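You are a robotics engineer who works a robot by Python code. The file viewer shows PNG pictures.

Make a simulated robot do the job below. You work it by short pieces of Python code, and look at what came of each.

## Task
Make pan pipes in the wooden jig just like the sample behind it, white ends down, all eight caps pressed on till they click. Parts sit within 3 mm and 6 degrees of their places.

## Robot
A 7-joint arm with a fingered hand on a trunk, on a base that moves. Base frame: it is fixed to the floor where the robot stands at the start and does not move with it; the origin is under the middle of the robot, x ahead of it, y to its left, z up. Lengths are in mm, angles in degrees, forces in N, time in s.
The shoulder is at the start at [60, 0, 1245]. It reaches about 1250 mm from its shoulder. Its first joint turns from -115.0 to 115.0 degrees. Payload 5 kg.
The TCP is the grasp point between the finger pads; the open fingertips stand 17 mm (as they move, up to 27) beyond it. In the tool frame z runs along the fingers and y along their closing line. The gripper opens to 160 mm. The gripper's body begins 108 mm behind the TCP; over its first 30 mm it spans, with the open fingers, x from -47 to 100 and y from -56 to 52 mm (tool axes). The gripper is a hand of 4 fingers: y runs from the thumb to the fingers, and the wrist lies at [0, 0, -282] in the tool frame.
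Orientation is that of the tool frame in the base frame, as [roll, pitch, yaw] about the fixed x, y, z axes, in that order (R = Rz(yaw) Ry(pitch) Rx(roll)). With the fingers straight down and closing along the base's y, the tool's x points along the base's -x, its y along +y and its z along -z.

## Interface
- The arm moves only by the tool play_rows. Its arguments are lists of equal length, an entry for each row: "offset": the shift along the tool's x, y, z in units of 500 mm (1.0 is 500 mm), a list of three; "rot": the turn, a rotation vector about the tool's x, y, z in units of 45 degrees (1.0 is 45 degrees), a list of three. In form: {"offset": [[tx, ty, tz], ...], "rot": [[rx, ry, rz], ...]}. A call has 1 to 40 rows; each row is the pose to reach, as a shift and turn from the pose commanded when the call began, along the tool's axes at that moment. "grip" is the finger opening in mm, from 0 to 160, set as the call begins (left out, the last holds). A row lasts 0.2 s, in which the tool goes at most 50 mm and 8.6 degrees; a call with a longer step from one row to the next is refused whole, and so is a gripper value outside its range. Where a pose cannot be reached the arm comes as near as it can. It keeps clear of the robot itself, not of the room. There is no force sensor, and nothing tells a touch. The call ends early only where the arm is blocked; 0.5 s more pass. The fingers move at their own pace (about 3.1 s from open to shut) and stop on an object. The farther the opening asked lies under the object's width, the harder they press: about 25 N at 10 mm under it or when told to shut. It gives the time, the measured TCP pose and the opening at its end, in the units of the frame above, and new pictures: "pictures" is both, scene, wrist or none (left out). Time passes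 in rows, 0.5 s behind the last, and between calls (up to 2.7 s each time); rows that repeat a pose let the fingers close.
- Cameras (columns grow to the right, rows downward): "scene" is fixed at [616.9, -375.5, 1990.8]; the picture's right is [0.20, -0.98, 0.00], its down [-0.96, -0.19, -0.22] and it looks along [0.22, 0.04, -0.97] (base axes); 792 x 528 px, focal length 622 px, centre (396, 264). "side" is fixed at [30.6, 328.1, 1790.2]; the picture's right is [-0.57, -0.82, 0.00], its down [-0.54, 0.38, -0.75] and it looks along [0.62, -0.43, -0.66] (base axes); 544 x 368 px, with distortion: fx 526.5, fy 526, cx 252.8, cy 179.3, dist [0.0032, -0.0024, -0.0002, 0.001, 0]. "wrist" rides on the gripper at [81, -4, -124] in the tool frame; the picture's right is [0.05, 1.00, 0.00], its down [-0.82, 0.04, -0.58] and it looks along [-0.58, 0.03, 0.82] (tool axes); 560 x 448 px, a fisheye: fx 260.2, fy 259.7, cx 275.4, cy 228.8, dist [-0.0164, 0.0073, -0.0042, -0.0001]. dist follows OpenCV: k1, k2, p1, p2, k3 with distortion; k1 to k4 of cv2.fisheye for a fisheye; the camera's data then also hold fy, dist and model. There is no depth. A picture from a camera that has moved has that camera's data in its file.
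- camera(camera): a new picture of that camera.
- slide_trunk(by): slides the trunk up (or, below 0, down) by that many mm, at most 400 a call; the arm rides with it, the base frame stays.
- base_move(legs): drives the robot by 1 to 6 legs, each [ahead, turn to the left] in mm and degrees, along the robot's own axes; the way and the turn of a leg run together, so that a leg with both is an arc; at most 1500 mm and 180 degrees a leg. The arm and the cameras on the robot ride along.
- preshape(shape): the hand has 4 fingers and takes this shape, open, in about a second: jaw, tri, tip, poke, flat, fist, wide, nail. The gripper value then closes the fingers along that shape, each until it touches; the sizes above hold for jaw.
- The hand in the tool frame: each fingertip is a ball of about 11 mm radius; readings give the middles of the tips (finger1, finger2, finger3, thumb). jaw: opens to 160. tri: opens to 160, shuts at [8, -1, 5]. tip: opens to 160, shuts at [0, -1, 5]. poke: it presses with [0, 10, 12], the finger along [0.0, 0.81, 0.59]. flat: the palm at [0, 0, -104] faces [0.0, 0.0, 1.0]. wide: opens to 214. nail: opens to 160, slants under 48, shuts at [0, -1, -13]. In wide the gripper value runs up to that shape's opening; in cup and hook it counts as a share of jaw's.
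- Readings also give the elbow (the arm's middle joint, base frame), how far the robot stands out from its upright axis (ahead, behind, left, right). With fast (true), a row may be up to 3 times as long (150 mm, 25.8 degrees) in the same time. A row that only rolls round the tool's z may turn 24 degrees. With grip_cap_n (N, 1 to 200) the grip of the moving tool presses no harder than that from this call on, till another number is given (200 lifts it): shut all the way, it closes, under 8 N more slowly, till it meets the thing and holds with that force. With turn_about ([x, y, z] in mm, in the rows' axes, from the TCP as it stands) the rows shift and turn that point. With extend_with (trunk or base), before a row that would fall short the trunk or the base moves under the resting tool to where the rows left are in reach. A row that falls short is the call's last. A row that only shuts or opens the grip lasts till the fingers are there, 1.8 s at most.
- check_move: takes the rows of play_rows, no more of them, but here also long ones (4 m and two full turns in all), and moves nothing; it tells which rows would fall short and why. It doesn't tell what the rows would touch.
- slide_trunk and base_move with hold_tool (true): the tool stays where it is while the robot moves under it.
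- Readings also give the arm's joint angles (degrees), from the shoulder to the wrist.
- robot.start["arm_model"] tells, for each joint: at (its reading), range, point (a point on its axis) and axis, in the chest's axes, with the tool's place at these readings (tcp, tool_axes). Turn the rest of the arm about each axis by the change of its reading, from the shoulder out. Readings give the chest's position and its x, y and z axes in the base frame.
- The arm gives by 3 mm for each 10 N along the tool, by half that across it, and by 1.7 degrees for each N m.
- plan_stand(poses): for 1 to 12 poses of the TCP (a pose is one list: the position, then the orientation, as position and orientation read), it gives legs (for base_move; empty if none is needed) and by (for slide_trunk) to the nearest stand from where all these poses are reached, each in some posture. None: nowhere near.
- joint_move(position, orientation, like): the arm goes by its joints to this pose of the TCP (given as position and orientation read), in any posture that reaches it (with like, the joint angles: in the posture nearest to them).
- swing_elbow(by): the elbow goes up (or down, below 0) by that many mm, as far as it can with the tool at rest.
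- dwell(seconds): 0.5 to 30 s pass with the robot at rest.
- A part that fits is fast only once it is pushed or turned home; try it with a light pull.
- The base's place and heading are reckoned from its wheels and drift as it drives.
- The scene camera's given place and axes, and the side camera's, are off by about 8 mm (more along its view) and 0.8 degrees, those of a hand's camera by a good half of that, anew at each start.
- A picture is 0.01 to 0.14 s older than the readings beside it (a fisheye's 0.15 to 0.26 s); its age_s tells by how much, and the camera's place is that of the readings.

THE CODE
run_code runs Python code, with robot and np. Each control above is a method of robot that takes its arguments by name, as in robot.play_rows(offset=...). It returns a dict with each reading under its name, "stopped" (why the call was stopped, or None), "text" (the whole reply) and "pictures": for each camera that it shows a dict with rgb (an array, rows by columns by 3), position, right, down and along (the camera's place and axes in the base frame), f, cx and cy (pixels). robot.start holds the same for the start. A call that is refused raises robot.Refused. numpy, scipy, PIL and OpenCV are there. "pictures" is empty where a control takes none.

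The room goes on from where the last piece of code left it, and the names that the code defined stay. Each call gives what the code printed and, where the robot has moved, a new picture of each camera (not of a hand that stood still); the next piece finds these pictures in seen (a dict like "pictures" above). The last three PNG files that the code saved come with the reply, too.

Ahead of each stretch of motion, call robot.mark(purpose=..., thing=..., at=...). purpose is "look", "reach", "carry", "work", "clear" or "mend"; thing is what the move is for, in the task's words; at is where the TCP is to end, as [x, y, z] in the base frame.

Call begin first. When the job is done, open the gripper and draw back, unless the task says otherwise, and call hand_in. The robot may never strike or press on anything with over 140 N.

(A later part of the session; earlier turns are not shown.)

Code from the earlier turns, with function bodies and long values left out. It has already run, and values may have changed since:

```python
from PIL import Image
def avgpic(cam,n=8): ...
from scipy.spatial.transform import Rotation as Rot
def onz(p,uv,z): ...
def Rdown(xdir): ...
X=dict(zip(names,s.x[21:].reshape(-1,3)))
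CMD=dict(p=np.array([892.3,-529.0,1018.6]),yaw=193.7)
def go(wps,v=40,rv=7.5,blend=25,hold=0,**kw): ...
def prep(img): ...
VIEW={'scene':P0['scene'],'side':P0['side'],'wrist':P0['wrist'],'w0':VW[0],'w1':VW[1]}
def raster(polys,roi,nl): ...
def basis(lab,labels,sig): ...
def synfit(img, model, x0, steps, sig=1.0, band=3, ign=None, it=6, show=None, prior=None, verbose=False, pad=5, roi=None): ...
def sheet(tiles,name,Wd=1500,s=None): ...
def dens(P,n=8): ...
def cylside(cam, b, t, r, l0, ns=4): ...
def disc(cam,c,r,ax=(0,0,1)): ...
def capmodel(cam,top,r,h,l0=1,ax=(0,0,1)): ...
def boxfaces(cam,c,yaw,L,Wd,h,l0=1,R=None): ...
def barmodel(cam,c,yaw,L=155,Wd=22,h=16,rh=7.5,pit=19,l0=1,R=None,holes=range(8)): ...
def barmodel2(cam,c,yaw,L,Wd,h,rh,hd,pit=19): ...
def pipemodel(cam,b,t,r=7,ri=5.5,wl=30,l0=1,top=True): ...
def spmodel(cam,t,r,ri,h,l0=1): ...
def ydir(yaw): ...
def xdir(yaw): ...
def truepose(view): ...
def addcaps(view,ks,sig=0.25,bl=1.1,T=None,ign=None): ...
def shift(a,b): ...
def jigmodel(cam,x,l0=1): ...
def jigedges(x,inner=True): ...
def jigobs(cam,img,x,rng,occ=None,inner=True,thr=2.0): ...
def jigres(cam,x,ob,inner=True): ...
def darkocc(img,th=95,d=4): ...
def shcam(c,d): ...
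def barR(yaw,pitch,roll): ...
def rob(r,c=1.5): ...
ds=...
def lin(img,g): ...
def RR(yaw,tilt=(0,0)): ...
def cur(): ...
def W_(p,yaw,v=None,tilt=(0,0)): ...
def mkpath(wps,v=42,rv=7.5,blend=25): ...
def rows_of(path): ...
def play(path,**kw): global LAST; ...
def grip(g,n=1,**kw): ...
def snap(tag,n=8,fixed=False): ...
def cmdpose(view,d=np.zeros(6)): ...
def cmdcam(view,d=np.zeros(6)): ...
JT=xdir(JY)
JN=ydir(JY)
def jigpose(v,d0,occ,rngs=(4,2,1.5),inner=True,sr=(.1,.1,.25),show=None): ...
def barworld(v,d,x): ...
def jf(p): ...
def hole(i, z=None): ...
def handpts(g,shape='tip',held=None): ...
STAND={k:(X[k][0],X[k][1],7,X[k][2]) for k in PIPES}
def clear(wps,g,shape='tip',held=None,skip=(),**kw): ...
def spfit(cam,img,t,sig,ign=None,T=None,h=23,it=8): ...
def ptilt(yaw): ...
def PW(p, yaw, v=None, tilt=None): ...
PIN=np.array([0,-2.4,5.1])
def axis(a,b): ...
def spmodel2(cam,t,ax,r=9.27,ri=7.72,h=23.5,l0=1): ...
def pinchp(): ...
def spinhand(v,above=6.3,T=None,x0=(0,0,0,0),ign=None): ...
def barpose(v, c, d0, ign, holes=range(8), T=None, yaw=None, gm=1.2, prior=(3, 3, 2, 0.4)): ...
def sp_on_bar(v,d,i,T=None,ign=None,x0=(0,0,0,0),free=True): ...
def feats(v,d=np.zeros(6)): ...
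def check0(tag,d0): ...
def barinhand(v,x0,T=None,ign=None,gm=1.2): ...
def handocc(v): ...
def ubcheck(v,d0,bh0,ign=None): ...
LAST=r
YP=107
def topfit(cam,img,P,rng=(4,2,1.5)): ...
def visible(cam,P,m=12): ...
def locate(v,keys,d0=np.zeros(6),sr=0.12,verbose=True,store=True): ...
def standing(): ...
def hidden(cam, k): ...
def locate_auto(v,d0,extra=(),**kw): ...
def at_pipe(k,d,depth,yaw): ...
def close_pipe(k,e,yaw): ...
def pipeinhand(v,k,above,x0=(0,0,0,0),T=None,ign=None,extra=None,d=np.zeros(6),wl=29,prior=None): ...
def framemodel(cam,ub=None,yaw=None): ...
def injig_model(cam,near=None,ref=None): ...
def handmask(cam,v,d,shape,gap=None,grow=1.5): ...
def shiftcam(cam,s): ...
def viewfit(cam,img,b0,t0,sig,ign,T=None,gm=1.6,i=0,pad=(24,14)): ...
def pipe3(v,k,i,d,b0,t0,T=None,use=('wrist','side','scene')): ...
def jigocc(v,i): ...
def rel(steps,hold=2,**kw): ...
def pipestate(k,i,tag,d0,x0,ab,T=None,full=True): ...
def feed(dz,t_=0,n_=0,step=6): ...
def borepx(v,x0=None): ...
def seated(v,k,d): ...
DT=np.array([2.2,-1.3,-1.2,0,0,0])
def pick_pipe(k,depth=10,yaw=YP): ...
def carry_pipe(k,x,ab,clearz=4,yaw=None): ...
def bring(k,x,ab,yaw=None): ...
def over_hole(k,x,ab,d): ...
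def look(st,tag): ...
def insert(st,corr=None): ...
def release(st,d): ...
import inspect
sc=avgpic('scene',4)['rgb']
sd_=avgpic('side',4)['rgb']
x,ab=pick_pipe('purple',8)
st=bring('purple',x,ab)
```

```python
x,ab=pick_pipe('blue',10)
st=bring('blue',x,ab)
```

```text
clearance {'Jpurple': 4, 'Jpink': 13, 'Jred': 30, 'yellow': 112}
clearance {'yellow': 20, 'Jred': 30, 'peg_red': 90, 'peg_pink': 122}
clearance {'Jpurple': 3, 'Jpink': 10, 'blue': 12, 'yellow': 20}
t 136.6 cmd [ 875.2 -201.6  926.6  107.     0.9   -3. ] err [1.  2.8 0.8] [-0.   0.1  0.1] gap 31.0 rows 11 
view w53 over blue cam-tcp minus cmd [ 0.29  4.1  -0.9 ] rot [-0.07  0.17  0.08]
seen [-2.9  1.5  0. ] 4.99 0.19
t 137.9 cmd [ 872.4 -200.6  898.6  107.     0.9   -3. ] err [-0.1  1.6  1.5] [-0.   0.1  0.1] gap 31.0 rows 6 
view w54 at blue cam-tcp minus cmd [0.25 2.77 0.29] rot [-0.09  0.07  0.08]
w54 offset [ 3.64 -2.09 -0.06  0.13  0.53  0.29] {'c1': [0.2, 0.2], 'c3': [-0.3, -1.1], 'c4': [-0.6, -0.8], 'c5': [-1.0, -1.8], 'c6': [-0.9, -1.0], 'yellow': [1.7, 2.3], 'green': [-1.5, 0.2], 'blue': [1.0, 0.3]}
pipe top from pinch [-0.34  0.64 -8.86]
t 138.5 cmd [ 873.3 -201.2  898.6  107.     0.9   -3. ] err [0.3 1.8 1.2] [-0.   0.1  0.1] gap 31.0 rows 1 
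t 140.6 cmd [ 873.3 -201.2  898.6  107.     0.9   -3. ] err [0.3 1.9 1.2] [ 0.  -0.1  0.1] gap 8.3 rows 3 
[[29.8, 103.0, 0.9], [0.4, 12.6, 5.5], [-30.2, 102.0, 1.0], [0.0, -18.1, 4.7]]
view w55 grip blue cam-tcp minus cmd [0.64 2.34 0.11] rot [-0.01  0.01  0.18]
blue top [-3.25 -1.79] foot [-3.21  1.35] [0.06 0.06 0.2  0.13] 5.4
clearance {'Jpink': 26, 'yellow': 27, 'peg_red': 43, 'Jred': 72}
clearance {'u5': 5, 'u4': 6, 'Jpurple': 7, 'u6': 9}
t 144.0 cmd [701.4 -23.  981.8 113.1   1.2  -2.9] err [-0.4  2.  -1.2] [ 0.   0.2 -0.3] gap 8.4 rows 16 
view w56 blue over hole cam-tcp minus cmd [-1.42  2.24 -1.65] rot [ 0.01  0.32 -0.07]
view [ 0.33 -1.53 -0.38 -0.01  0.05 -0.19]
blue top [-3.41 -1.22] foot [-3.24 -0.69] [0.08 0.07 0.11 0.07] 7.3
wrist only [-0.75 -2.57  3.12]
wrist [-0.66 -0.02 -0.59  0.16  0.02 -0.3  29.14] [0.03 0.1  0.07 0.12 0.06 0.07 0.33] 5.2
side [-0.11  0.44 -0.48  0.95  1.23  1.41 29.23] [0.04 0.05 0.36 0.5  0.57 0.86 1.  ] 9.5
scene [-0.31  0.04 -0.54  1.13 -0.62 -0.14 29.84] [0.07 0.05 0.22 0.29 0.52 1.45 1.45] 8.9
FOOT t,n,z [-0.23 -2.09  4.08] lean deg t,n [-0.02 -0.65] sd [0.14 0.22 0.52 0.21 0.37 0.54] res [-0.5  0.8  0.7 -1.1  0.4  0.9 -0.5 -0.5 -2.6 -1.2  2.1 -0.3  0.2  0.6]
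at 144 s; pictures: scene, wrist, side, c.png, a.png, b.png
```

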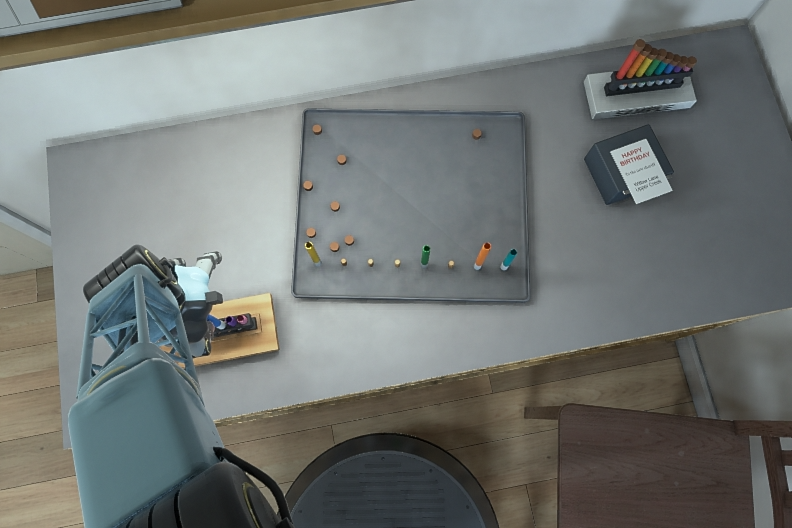

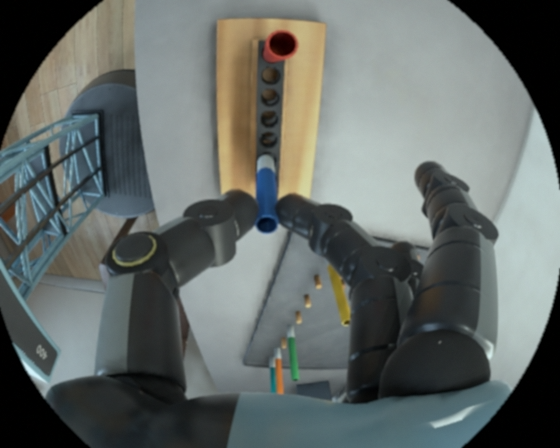

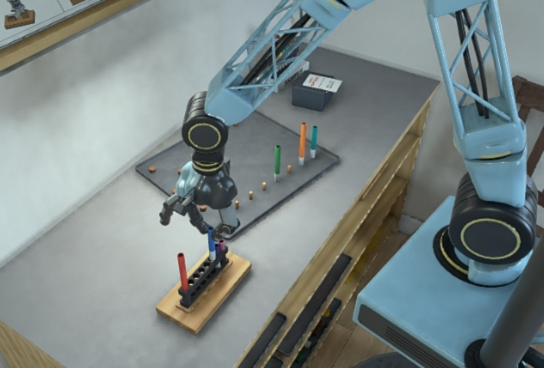

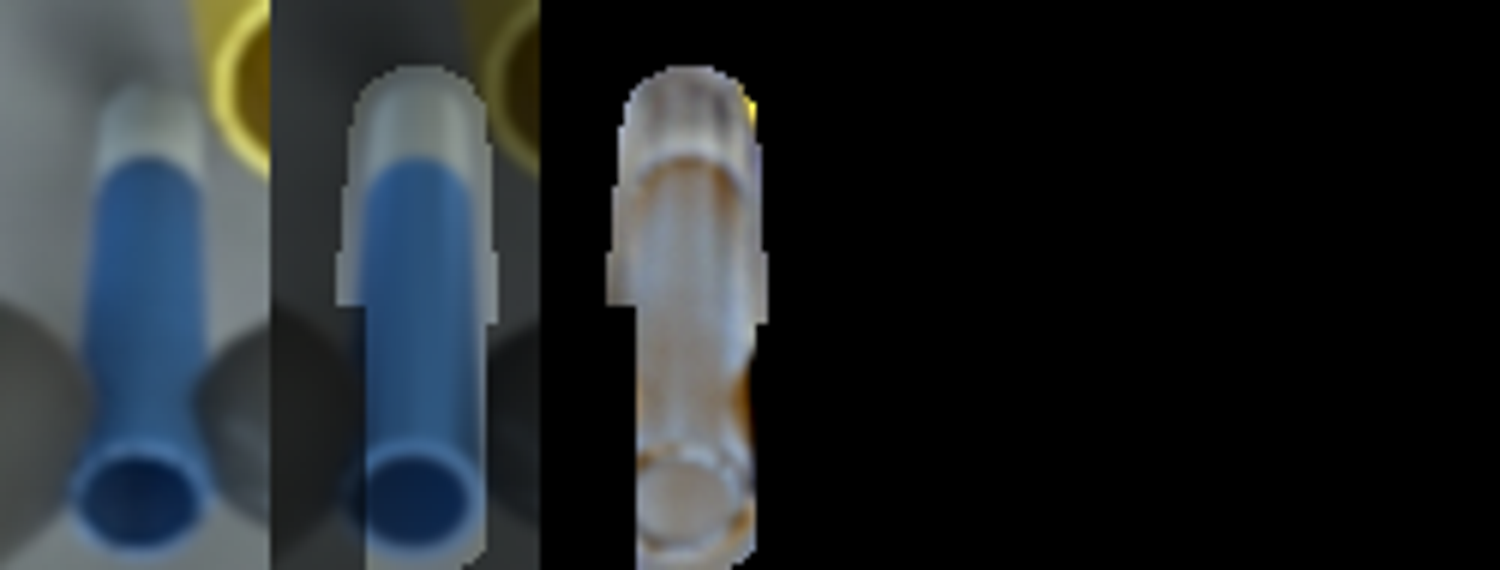

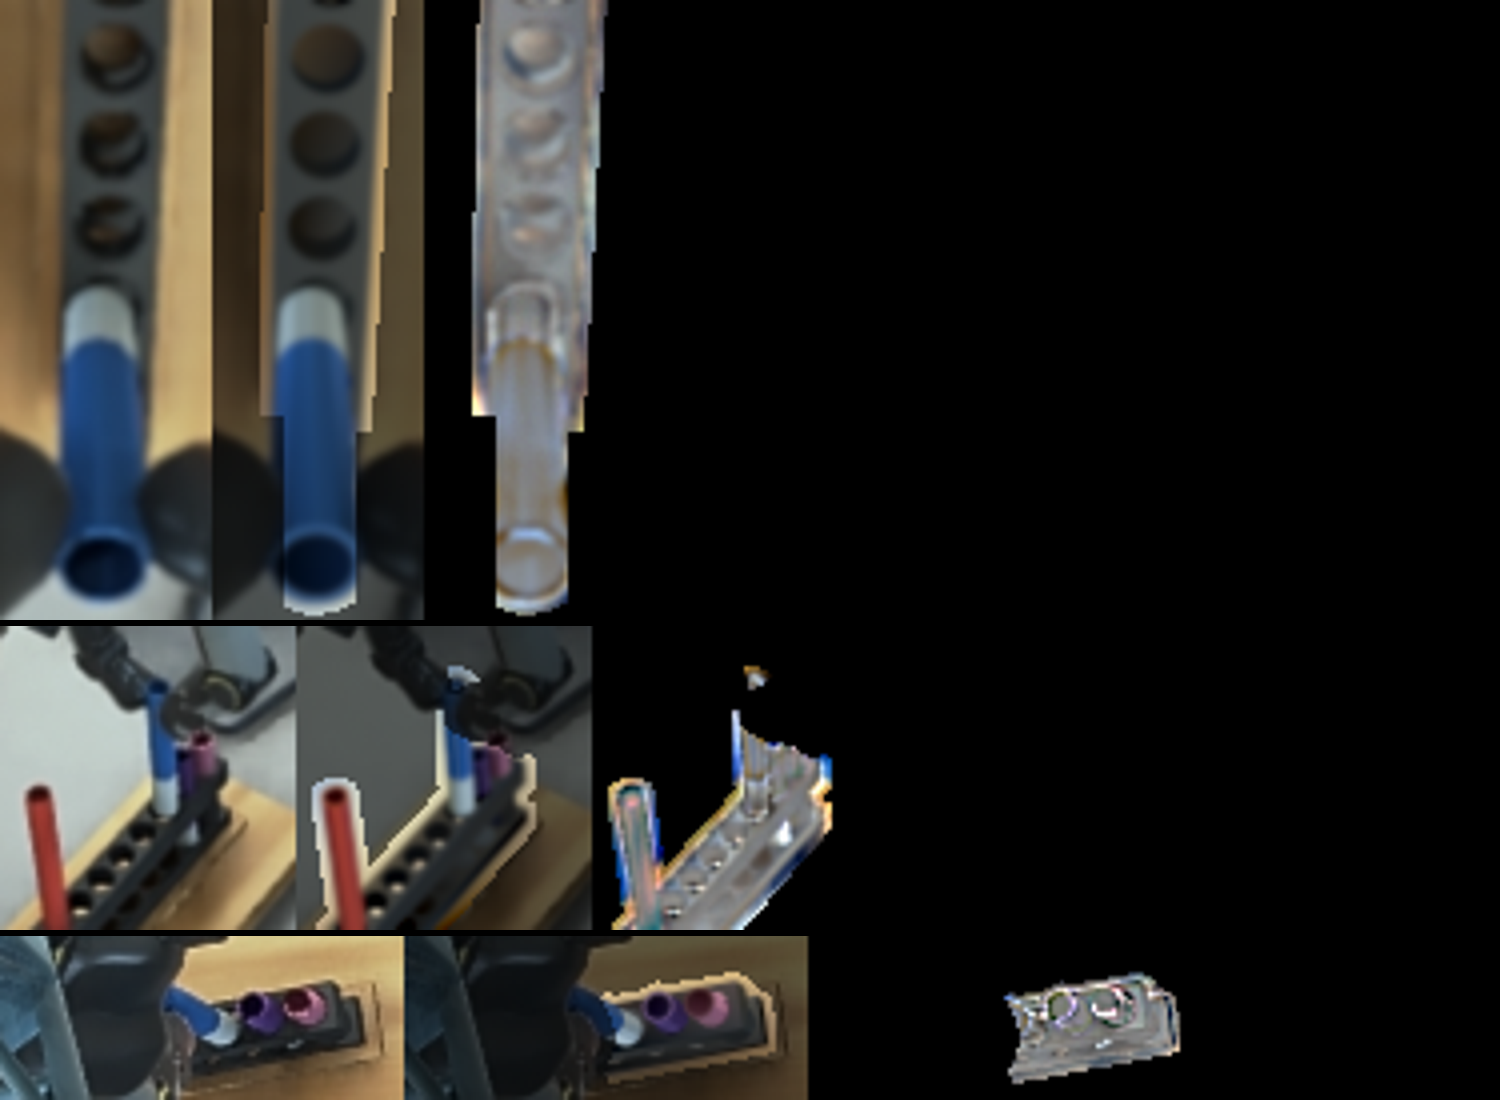

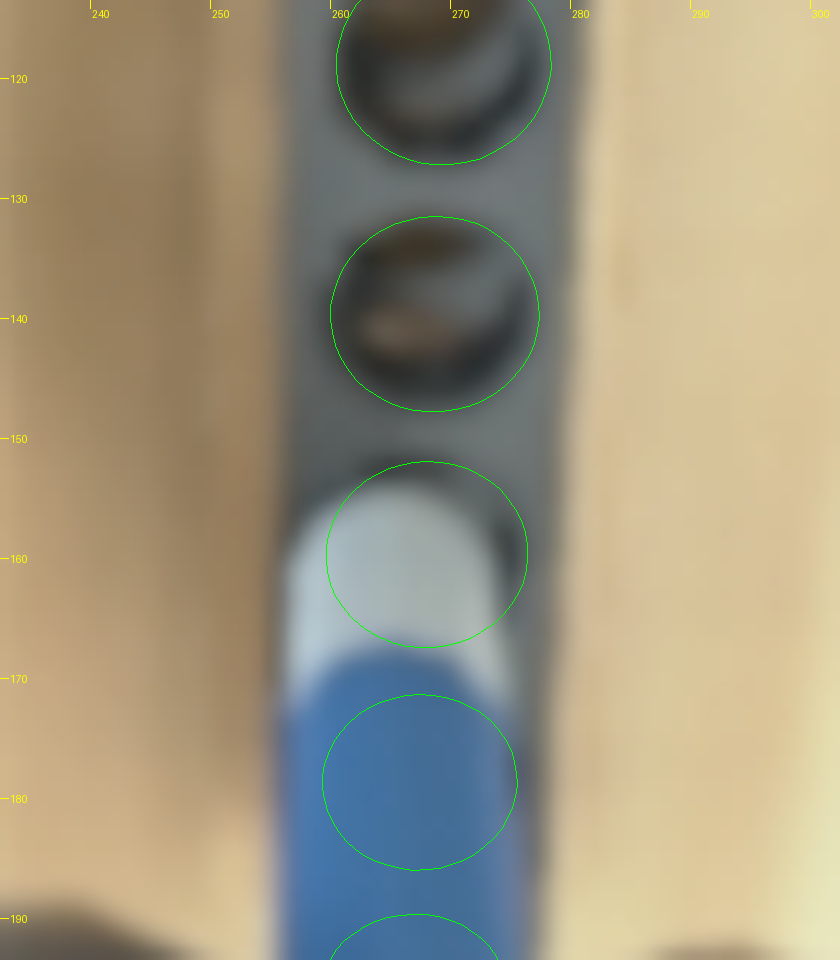

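```python
print(LAST['fingertips'])
ok=insert(st,corr=(0.35,2.2))
```

```text
[[30.5, 94.5, 3.4], [0.4, 12.6, 5.5], [-30.1, 94.8, 4.2], [0.0, -18.1, 4.7]]
t 145.4 cmd [703.3 -21.8 973.2 113.1   1.2  -2.9] err [-0.1  0.7 -0.8] [ 0.1  0.4 -0.1] gap 8.4 rows 6 
view w57 blue started cam-tcp minus cmd [0.65 1.83 0.25] rot [-0.09  0.33 -0.09]
view [ 0.22 -1.59  0.52  0.    0.05 -0.13] bore shift px [0.04 0.  ] r 5.41 depth 4.6
t 147.6 cmd [703.3 -21.8 918.1 113.1   1.2  -2.9] err [-1.   2.9  1.1] [ 0.1 -0.2 -0.3] gap 8.7 rows 9 
view w58 blue home cam-tcp minus cmd [-0.62  2.12 -0.12] rot [ 0.13 -0.17 -0.21]
view [ 0.61 -0.93  0.28 -0.    0.07 -0.12] bore shift px [ 0.36 -0.66] r 5.11 depth 59.9
t 149.6 cmd [703.3 -21.8 918.1 113.1   1.2  -2.9] err [-1.1  3.   1.1] [ 0.1 -0.2 -0.3] gap 32.1 rows 2 
view w59 blue released cam-tcp minus cmd [-0.65  2.21 -0.13] rot [ 0.13 -0.15 -0.21]
blue top if home: t,n [0.02 0.18] r 5.07
 with side [ 1.58 -0.1   1.21] [array([-0.4, -1.1]), array([ 0. , -0.3])]
OK
at 150 s; pictures: scene, wrist, side, a.png, b.png
```

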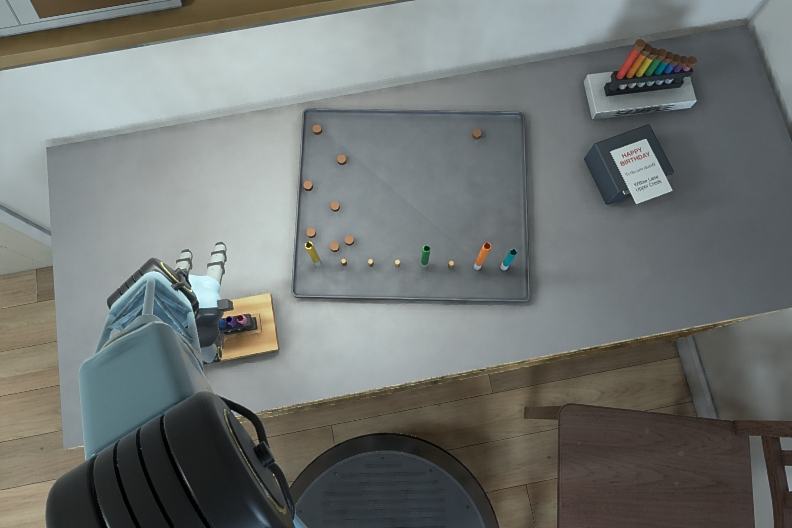

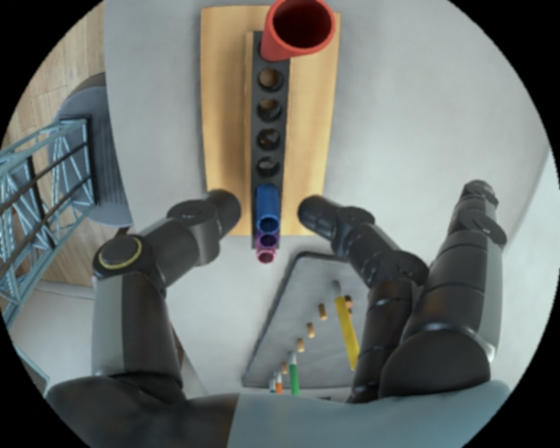

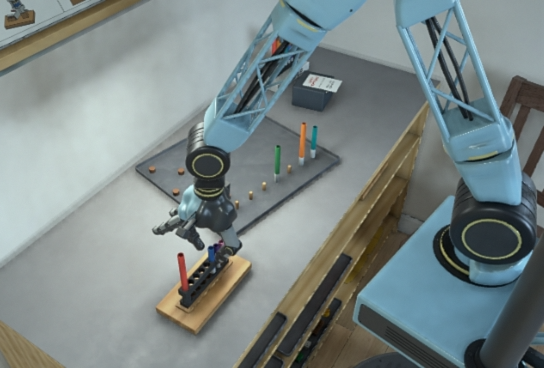

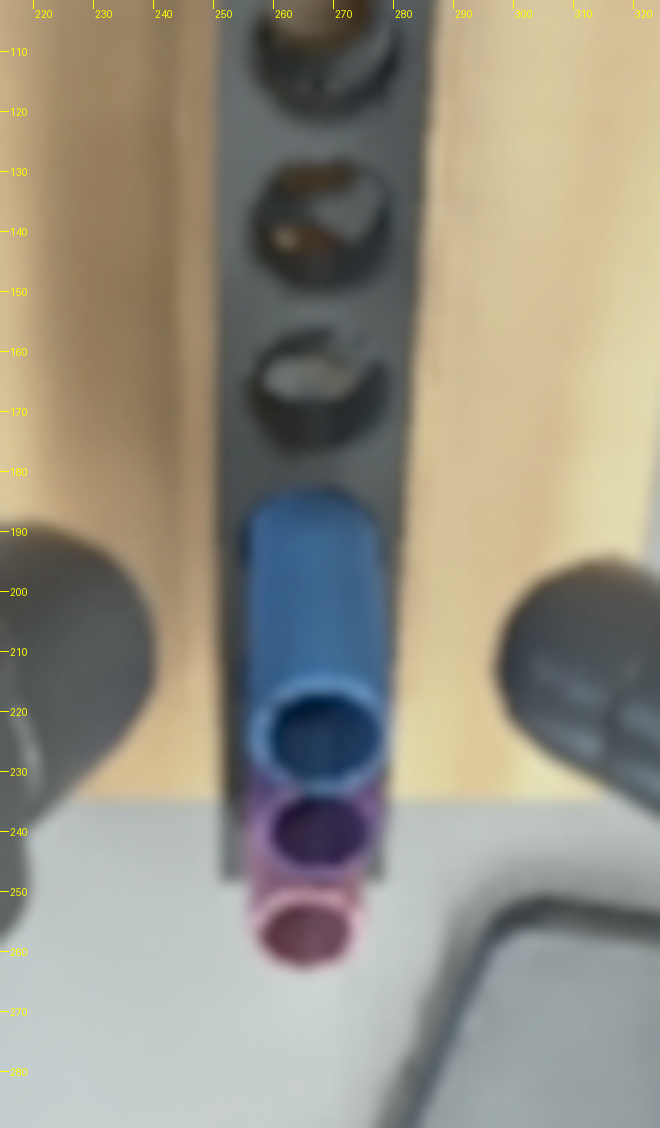

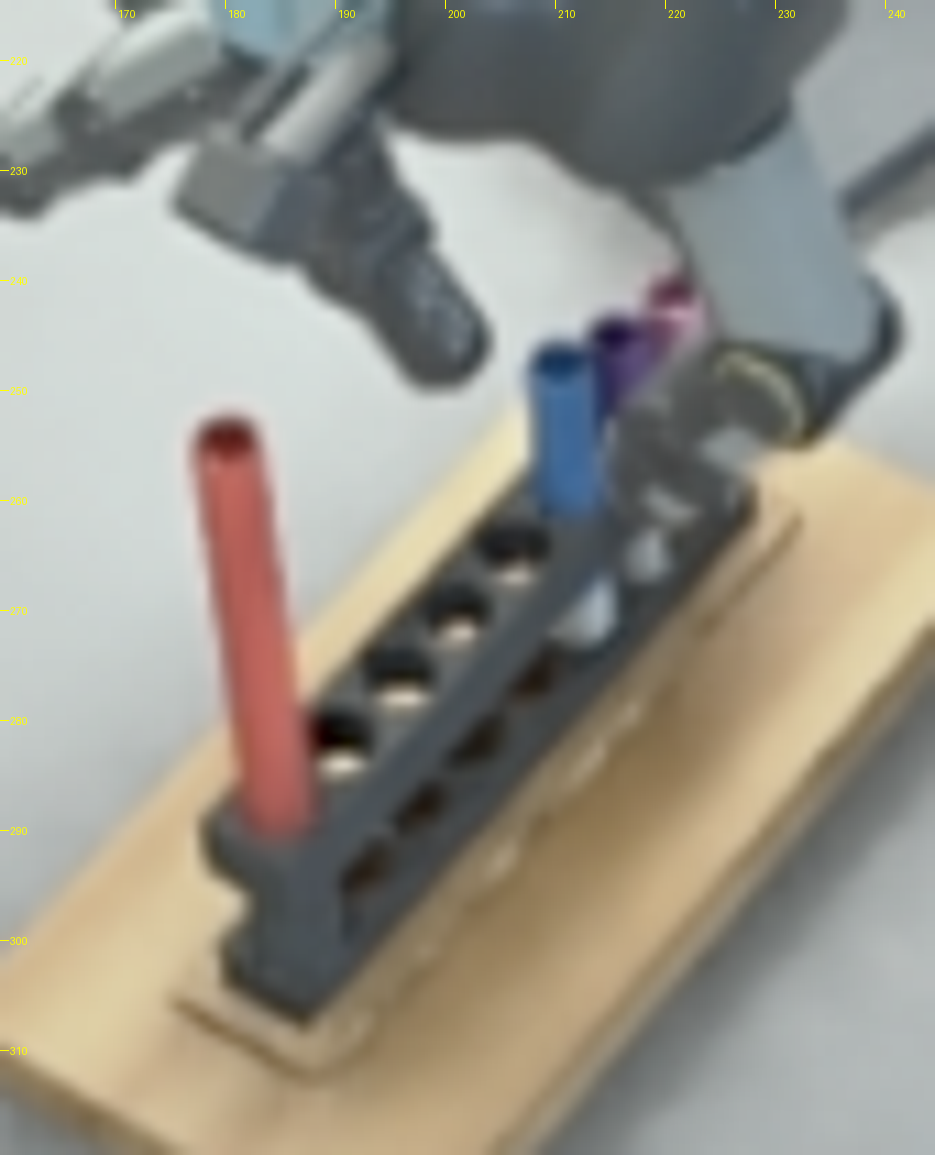

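```python
for v,k,ab in (('w47','purple',8.65),('w48','purple',8.65),('w54','blue',8.86),('w55','blue',8.86)):
    print(v,VIEW[v]['tag']); pipeinhand(v,k,ab,(0,0,0,0))
    cam=cmdcam(v); tp,tR=cmdpose(v); P=tp+tR@PIN+[0,0,ab]; f=topfit(cam,VIEW[v]['rgb'],P); print('  topfit',(Rdown(VIEW[v]['cmd'][1]).T@(f['c']-P)).round(2),f['uv'].round(2),round(f['r'],2))
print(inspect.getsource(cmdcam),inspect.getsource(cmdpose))
```

```text
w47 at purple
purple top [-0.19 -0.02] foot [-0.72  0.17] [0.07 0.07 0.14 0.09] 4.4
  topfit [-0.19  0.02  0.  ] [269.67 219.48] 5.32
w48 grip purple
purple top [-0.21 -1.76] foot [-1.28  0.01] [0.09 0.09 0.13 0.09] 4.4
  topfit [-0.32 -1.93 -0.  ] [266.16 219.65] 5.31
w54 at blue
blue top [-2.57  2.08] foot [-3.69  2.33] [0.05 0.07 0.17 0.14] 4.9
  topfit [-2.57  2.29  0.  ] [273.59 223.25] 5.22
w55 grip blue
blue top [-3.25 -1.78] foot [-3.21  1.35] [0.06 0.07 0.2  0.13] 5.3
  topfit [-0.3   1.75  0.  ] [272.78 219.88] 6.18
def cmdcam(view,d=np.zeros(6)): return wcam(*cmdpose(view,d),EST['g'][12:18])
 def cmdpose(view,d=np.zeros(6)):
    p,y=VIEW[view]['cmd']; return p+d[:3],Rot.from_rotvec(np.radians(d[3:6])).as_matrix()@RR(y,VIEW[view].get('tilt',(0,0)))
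at 150 s; pictures: none, as the robot has not moved
```

```python
def at_pipe(k,d,depth,yaw):
    g=X[k]-[0,0,depth]-d[:3]-0.5*xdir(yaw)
    go([PW(g+[0,0,depth+9],yaw,12),PW(g,yaw,9)],hold=2)
    v=snap('at '+k); d,F=locate_auto(v,d,extra=[k]); cam=cmdcam(v,d); P=onz(cam,F[k],X[k][2])[0]
    e=Rdown(yaw).T@(P-d[:3]-pinchp()); print('pipe top from pinch',e.round(2))
    x,b,t=pipeinhand(v,k,-e[2],(e[0],e[1],e[0],e[1])); e[:2]=x[:2]; return d,e
x,ab=pick_pipe('teal',10)
st=bring('teal',x,ab)
```

```text
clearance {'Jblue': 4, 'Jpurple': 13, 'Jpink': 29, 'Jred': 36}
clearance {'orange': 12, 'Jpink': 22, 'yellow': 30, 'green': 31}
clearance {'Jblue': 4, 'orange': 12, 'teal': 12, 'Jpurple': 13}
t 153.8 cmd [ 935.2 -508.3  936.7  107.     0.9   -3. ] err [-2.4  2.1 -1.1] [ 0.2  0.1 -0.1] gap 32.1 rows 19 
view w60 over teal cam-tcp minus cmd [-0.86  3.81 -2.73] rot [0.27 0.09 0.03]
seen [ 0.4 -3.   0. ] 5.74 0.18
t 155.0 cmd [ 935.8 -511.8  908.7  107.     0.9   -3. ] err [-0.2  1.6 -0.3] [ 0.2  0.1 -0.1] gap 32.1 rows 6 
view w61 at teal cam-tcp minus cmd [-1.12  1.38 -0.11] rot [0.19 0.06 0.05]
w61 offset [ 3.07 -1.34 -3.07  0.04  0.02 -0.13] {'orange': [0.1, 0.2], 'teal': [-0.1, -0.3]}
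pipe top from pinch [  3.59  -0.28 -11.87]
teal top [4.16 0.12] foot [ 3.18 -0.31] [0.07 0.08 0.08 0.06] 3.8
Traceback (most recent call last):
  File "code73", line 8, in <module>
    x,ab=pick_pipe('teal',10)
         ~~~~~~~~~^^^^^^^^^^^
  File "code62", line 19, in pick_pipe
    d,e=at_pipe(k,d0,depth,yaw); assert np.abs(e[:2]).max()<3.5
                                        ^^^^^^^^^^^^^^^^^^^^^^^
AssertionError
at 155 s; pictures: scene, wrist, side
```

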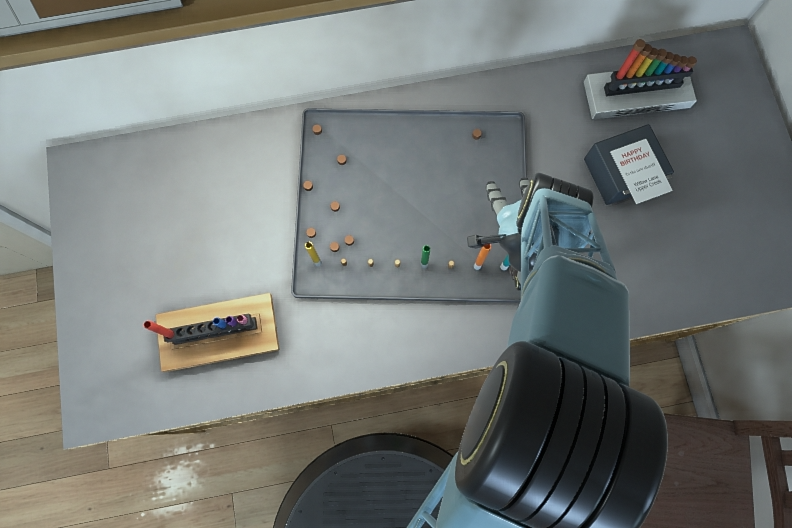

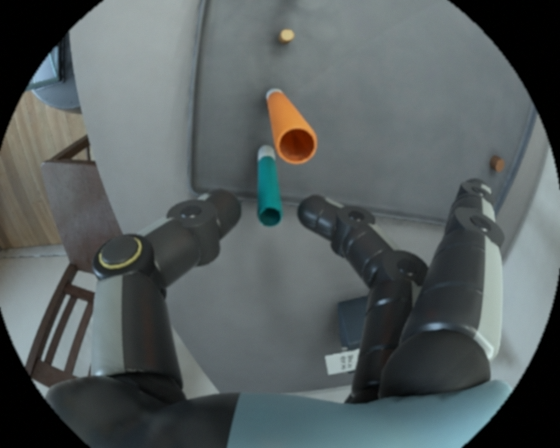

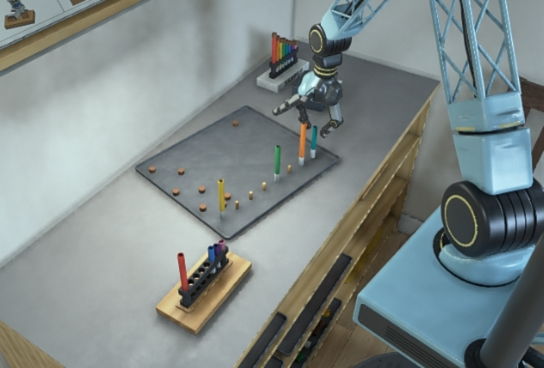

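```python
k='teal'; e=np.array([3.6,0.,-11.0])
r=close_pipe(k,e,YP); assert 8<r['finger_gap']<14
v=snap('grip '+k); ab=-e[2]; T=[]; x,b,t=pipeinhand(v,k,ab,(0.4,-1.5,0.5,-.5),T=T); sheet(T,'c.png',s=6)
st=bring('teal',x,ab)
```

```text
t 155.5 cmd [ 934.9 -508.9  908.7  107.     0.9   -3. ] err [ 0.8  1.7 -0.5] [ 0.1  0.  -0.1] gap 32.1 rows 1 
t 157.5 cmd [ 934.9 -508.9  908.7  107.     0.9   -3. ] err [ 0.7  1.3 -0.6] [ 0.2  0.1 -0.1] gap 9.5 rows 3 
[[29.7, 110.6, -3.9], [-0.7, 15.6, 5.7], [-30.0, 110.2, -3.5], [-0.3, -15.6, 3.7]]
view w62 grip teal cam-tcp minus cmd [ 0.29  1.76 -1.55] rot [0.11 0.13 0.11]
teal top [-0.11  0.91] foot [ 0.04 -0.61] [0.14 0.11 0.14 0.1 ] 6.5
clearance {'Jpurple': 22, 'orange': 24, 'Jpink': 30, 'green': 43}
clearance {'u4': 3, 'Jblue': 5, 'u3': 5, 'u5': 6}
t 162.5 cmd [697.1  -7.7 989.8 113.1   1.2  -2.9] err [0.7 2.3 1.1] [-0.   0.   0.2] gap 9.6 rows 24 
view w63 teal over hole cam-tcp minus cmd [ 0.58  0.47 -1.12] rot [0.1  0.01 0.21]
view [ 2.01 -1.13 -0.   -0.01  0.02  0.25]
teal top [-0.08  1.81] foot [-0.1  -2.44] [0.06 0.05 0.08 0.05] 4.9
wrist only [-1.16 -0.66  3.58]
wrist [-0.59  0.24 -0.66  0.1  -0.53 -0.21 28.43] [0.03 0.07 0.07 0.11 0.06 0.06 0.32] 4.9
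side [-0.06  0.49 -0.24  1.09  1.16  2.6  28.52] [0.04 0.05 0.28 0.51 0.33 0.68 0.91] 9.7
scene [-0.05  0.15 -0.08  1.08 -0.33  1.68 28.82] [0.06 0.05 0.27 0.37 0.57 1.21 1.35] 9.2
FOOT t,n,z [-0.93 -0.04  3.97] lean deg t,n [-0.07  2.17] sd [0.15 0.21 0.5  0.21 0.32 0.52] res [-0.4  0.3  0.4 -0.3  0.8  1.5 -1.  -0.9 -3.9 -2.5  1.1 -0.7  1.  -1. ]
at 163 s; pictures: scene, wrist, side, c.png, a.png, b.png
```

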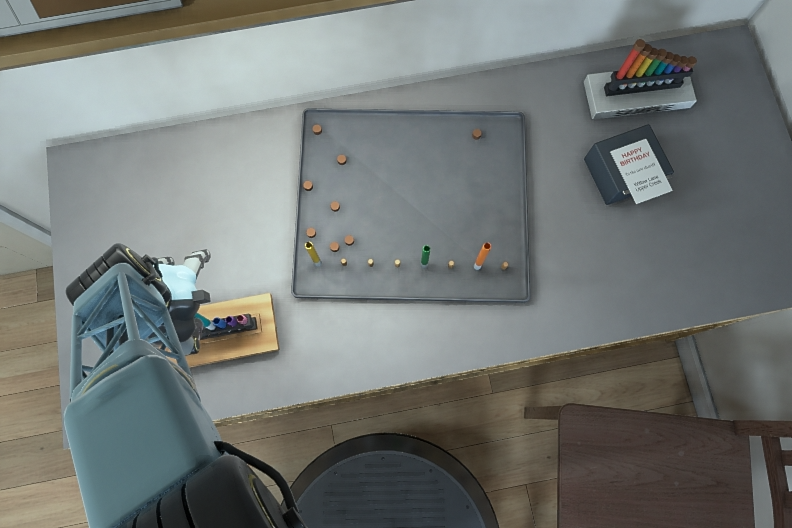

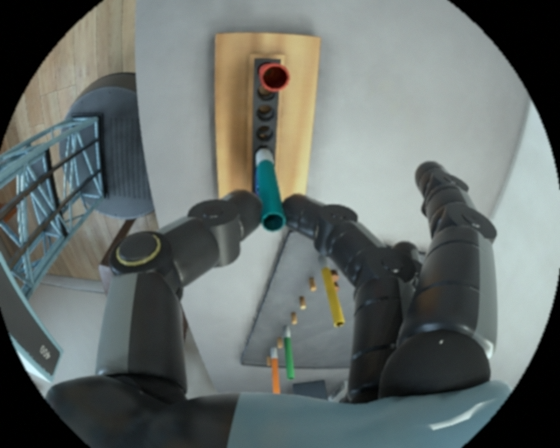

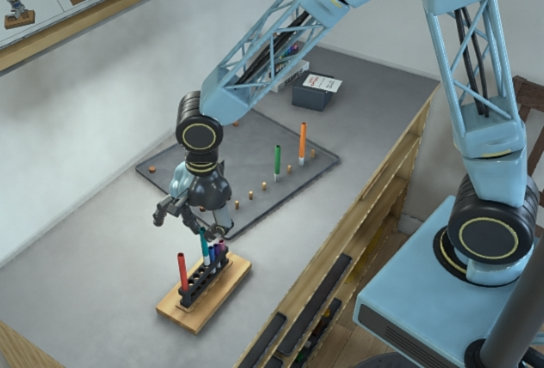

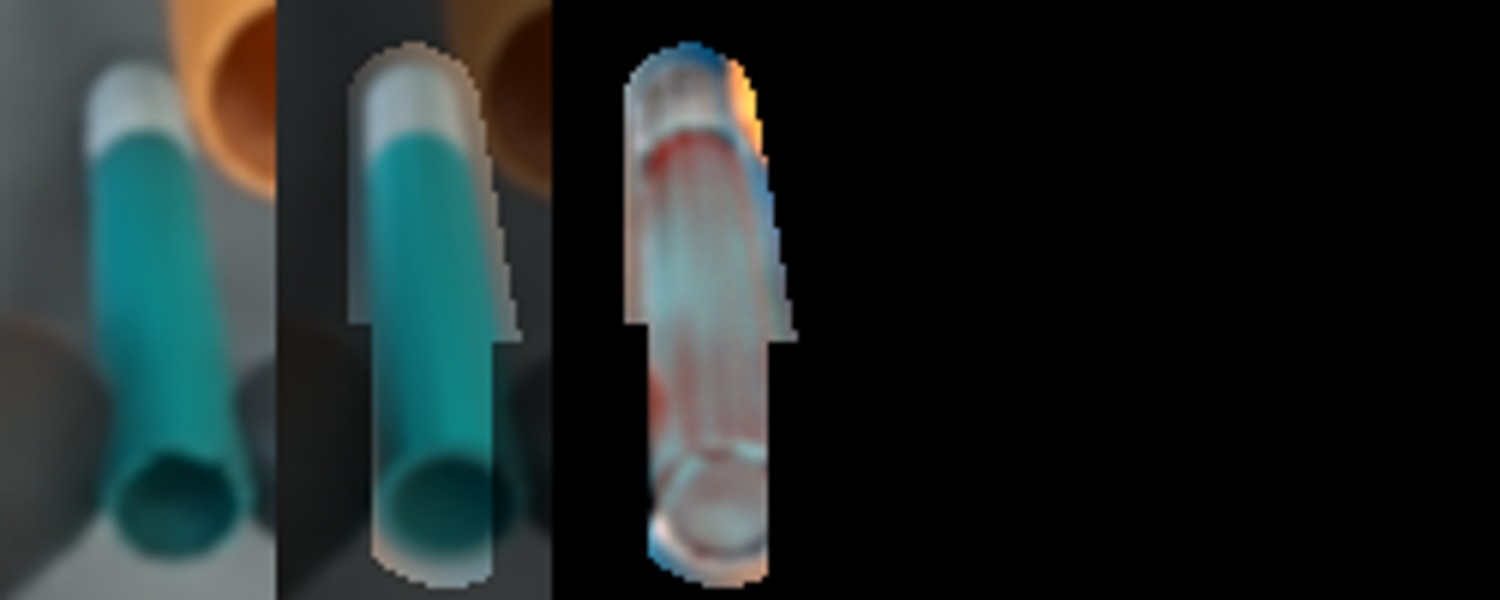

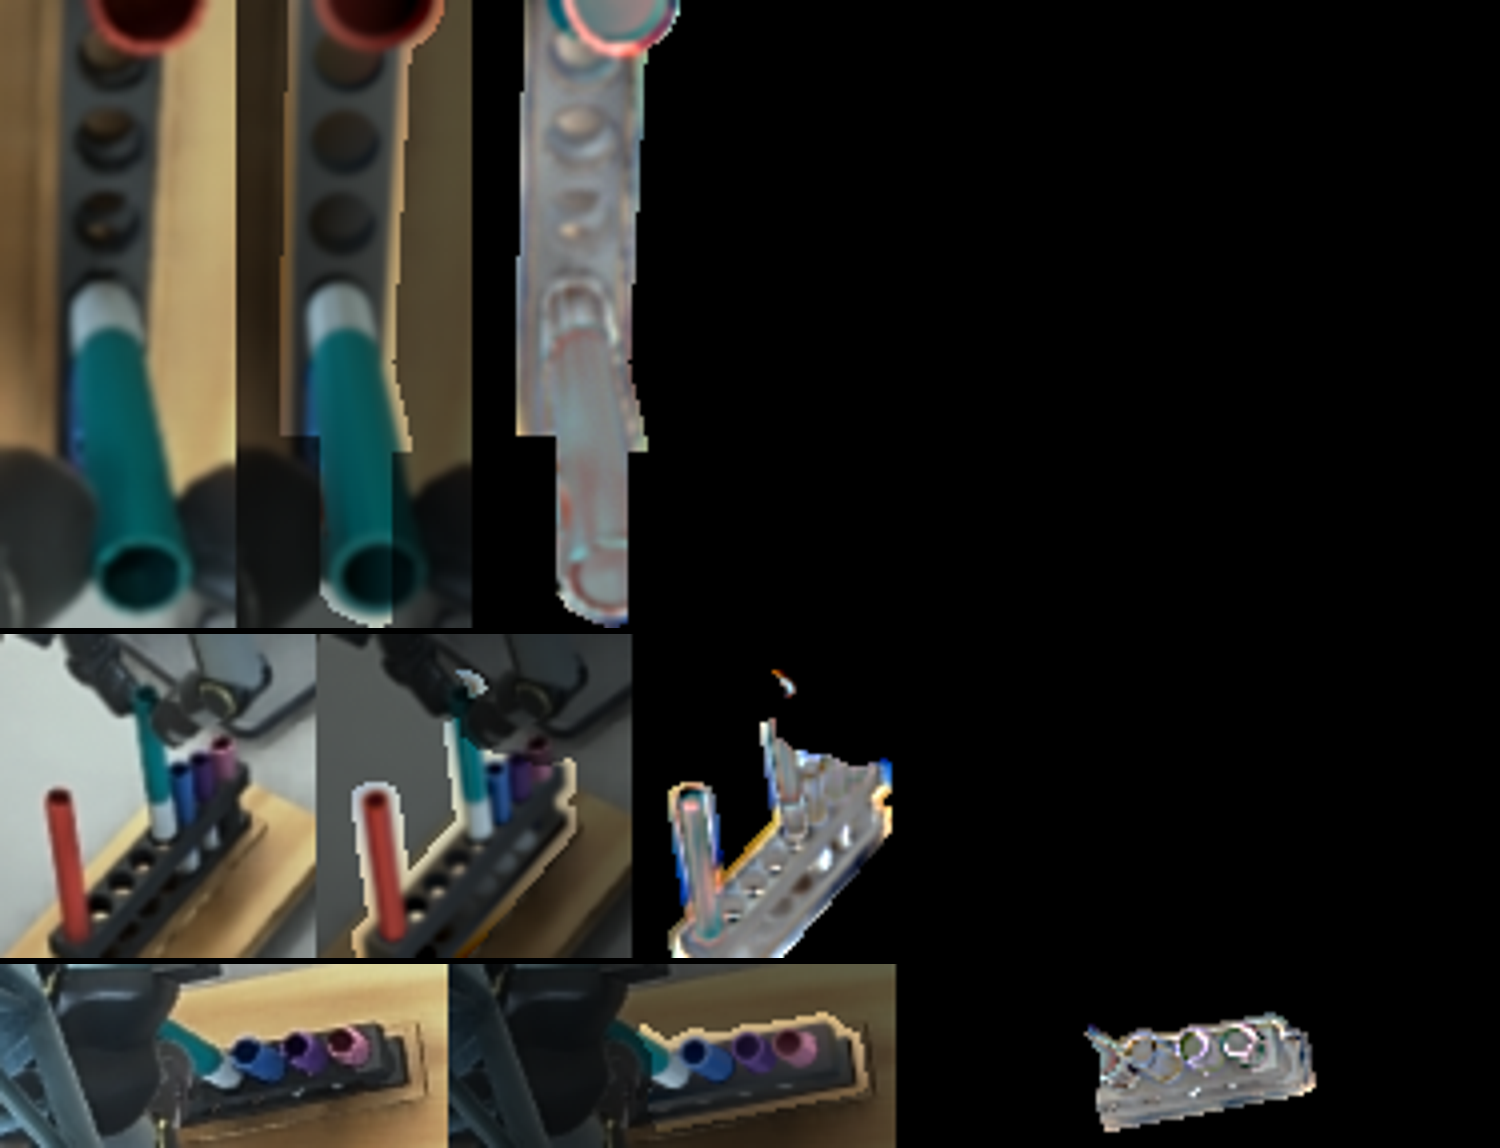

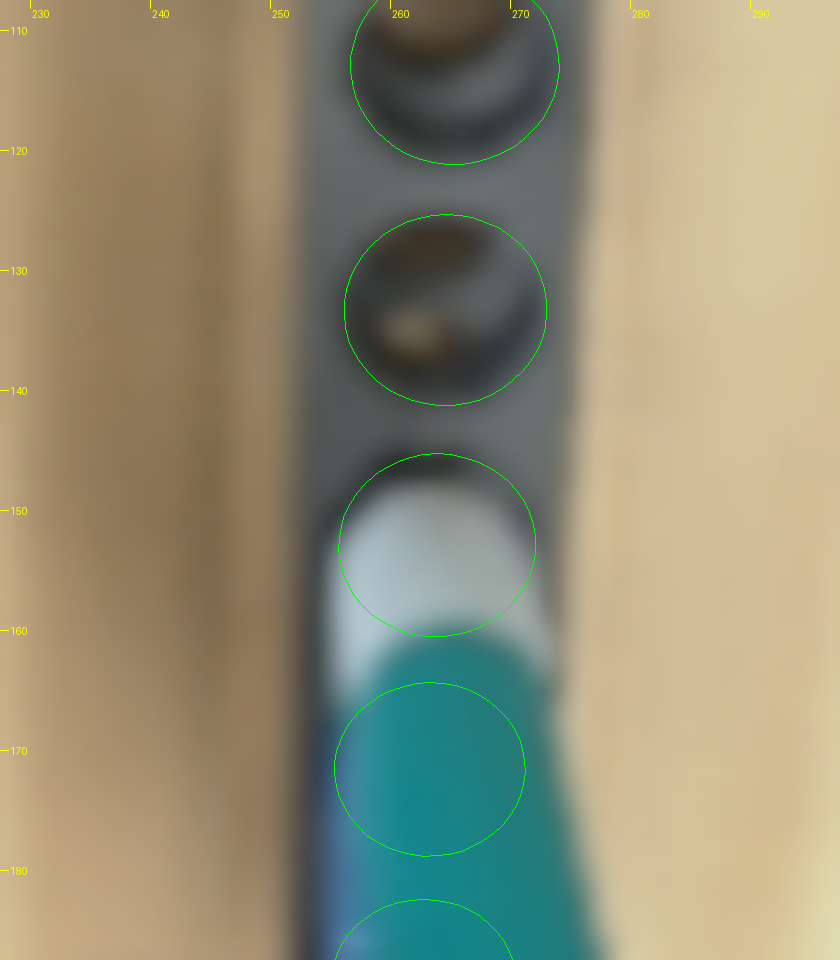

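```python
def straighten(st,lean,corr,dz=-1.0):
    k=st['k']; rv=-lean[1]*JT+lean[0]*JN; Rr=Rot.from_rotvec(np.radians(rv)).as_matrix(); piv=st['b']-st['d'][:3]
    q=cur(); q1=q.copy(); q1[:3]=piv+Rr@(q[:3]-piv)+corr[0]*JT+corr[1]*JN+[0,0,dz]; q1[4:6]+=rv[:2]
    M=Rdown(CMD['yaw']); pp=pinchp()+st['d'][:3]; t2=M.T@Rr@(st['t']-pp); b2=M.T@Rr@(st['b']-pp)
    robot.mark(purpose='carry',thing=k+' pipe',at=(q1[:3]-[0,0,62]).tolist())
    play(np.array([(q+q1)/2,q1,q1,q1]))
    return over_hole(k,np.r_[t2[:2],b2[:2]],st['ab'],st['d'])
st=straighten(st,(0,2.15),(0.95,0.2))
```

```text
t 163.5 cmd [693.4  -8.3 988.9 113.1   2.1  -4.8] err [-0.6  1.9  1.5] [ 0.1 -0.1  0.1] gap 9.6 rows 4 
view w64 teal over hole cam-tcp minus cmd [-0.14  1.4  -0.04] rot [ 0.09 -0.08  0.17]
view [ 0.18 -1.41 -0.12 -0.02  0.04  0.17]
teal top [-0.03  1.41] foot [-0.34  1.15] [0.07 0.06 0.09 0.06] 5.4
wrist only [ 0.01 -2.27  2.39]
wrist [-0.99 -0.72 -0.93  0.96 -0.69  0.36 28.05] [0.03 0.06 0.06 0.1  0.05 0.06 0.29] 4.5
side [-0.06  0.49 -1.67  1.57  0.46  1.73 29.69] [0.04 0.05 0.25 0.59 0.38 0.48 0.88] 9.3
scene [-0.09  0.2   1.07  2.55  0.23  0.92 29.43] [0.06 0.05 0.22 0.31 0.73 1.24 1.14] 9.3
FOOT t,n,z [ 0.08 -1.2   4.04] lean deg t,n [ 0.33 -0.12] sd [0.15 0.2  0.52 0.24 0.35 0.54] res [-0.6  1.4 -1.2 -1.2  0.5  1.1  2.4 -0.  -2.6 -0.9 -0.9 -2.4  0.   0.2]
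at 163 s; pictures: scene, wrist, side, a.png, b.png
```

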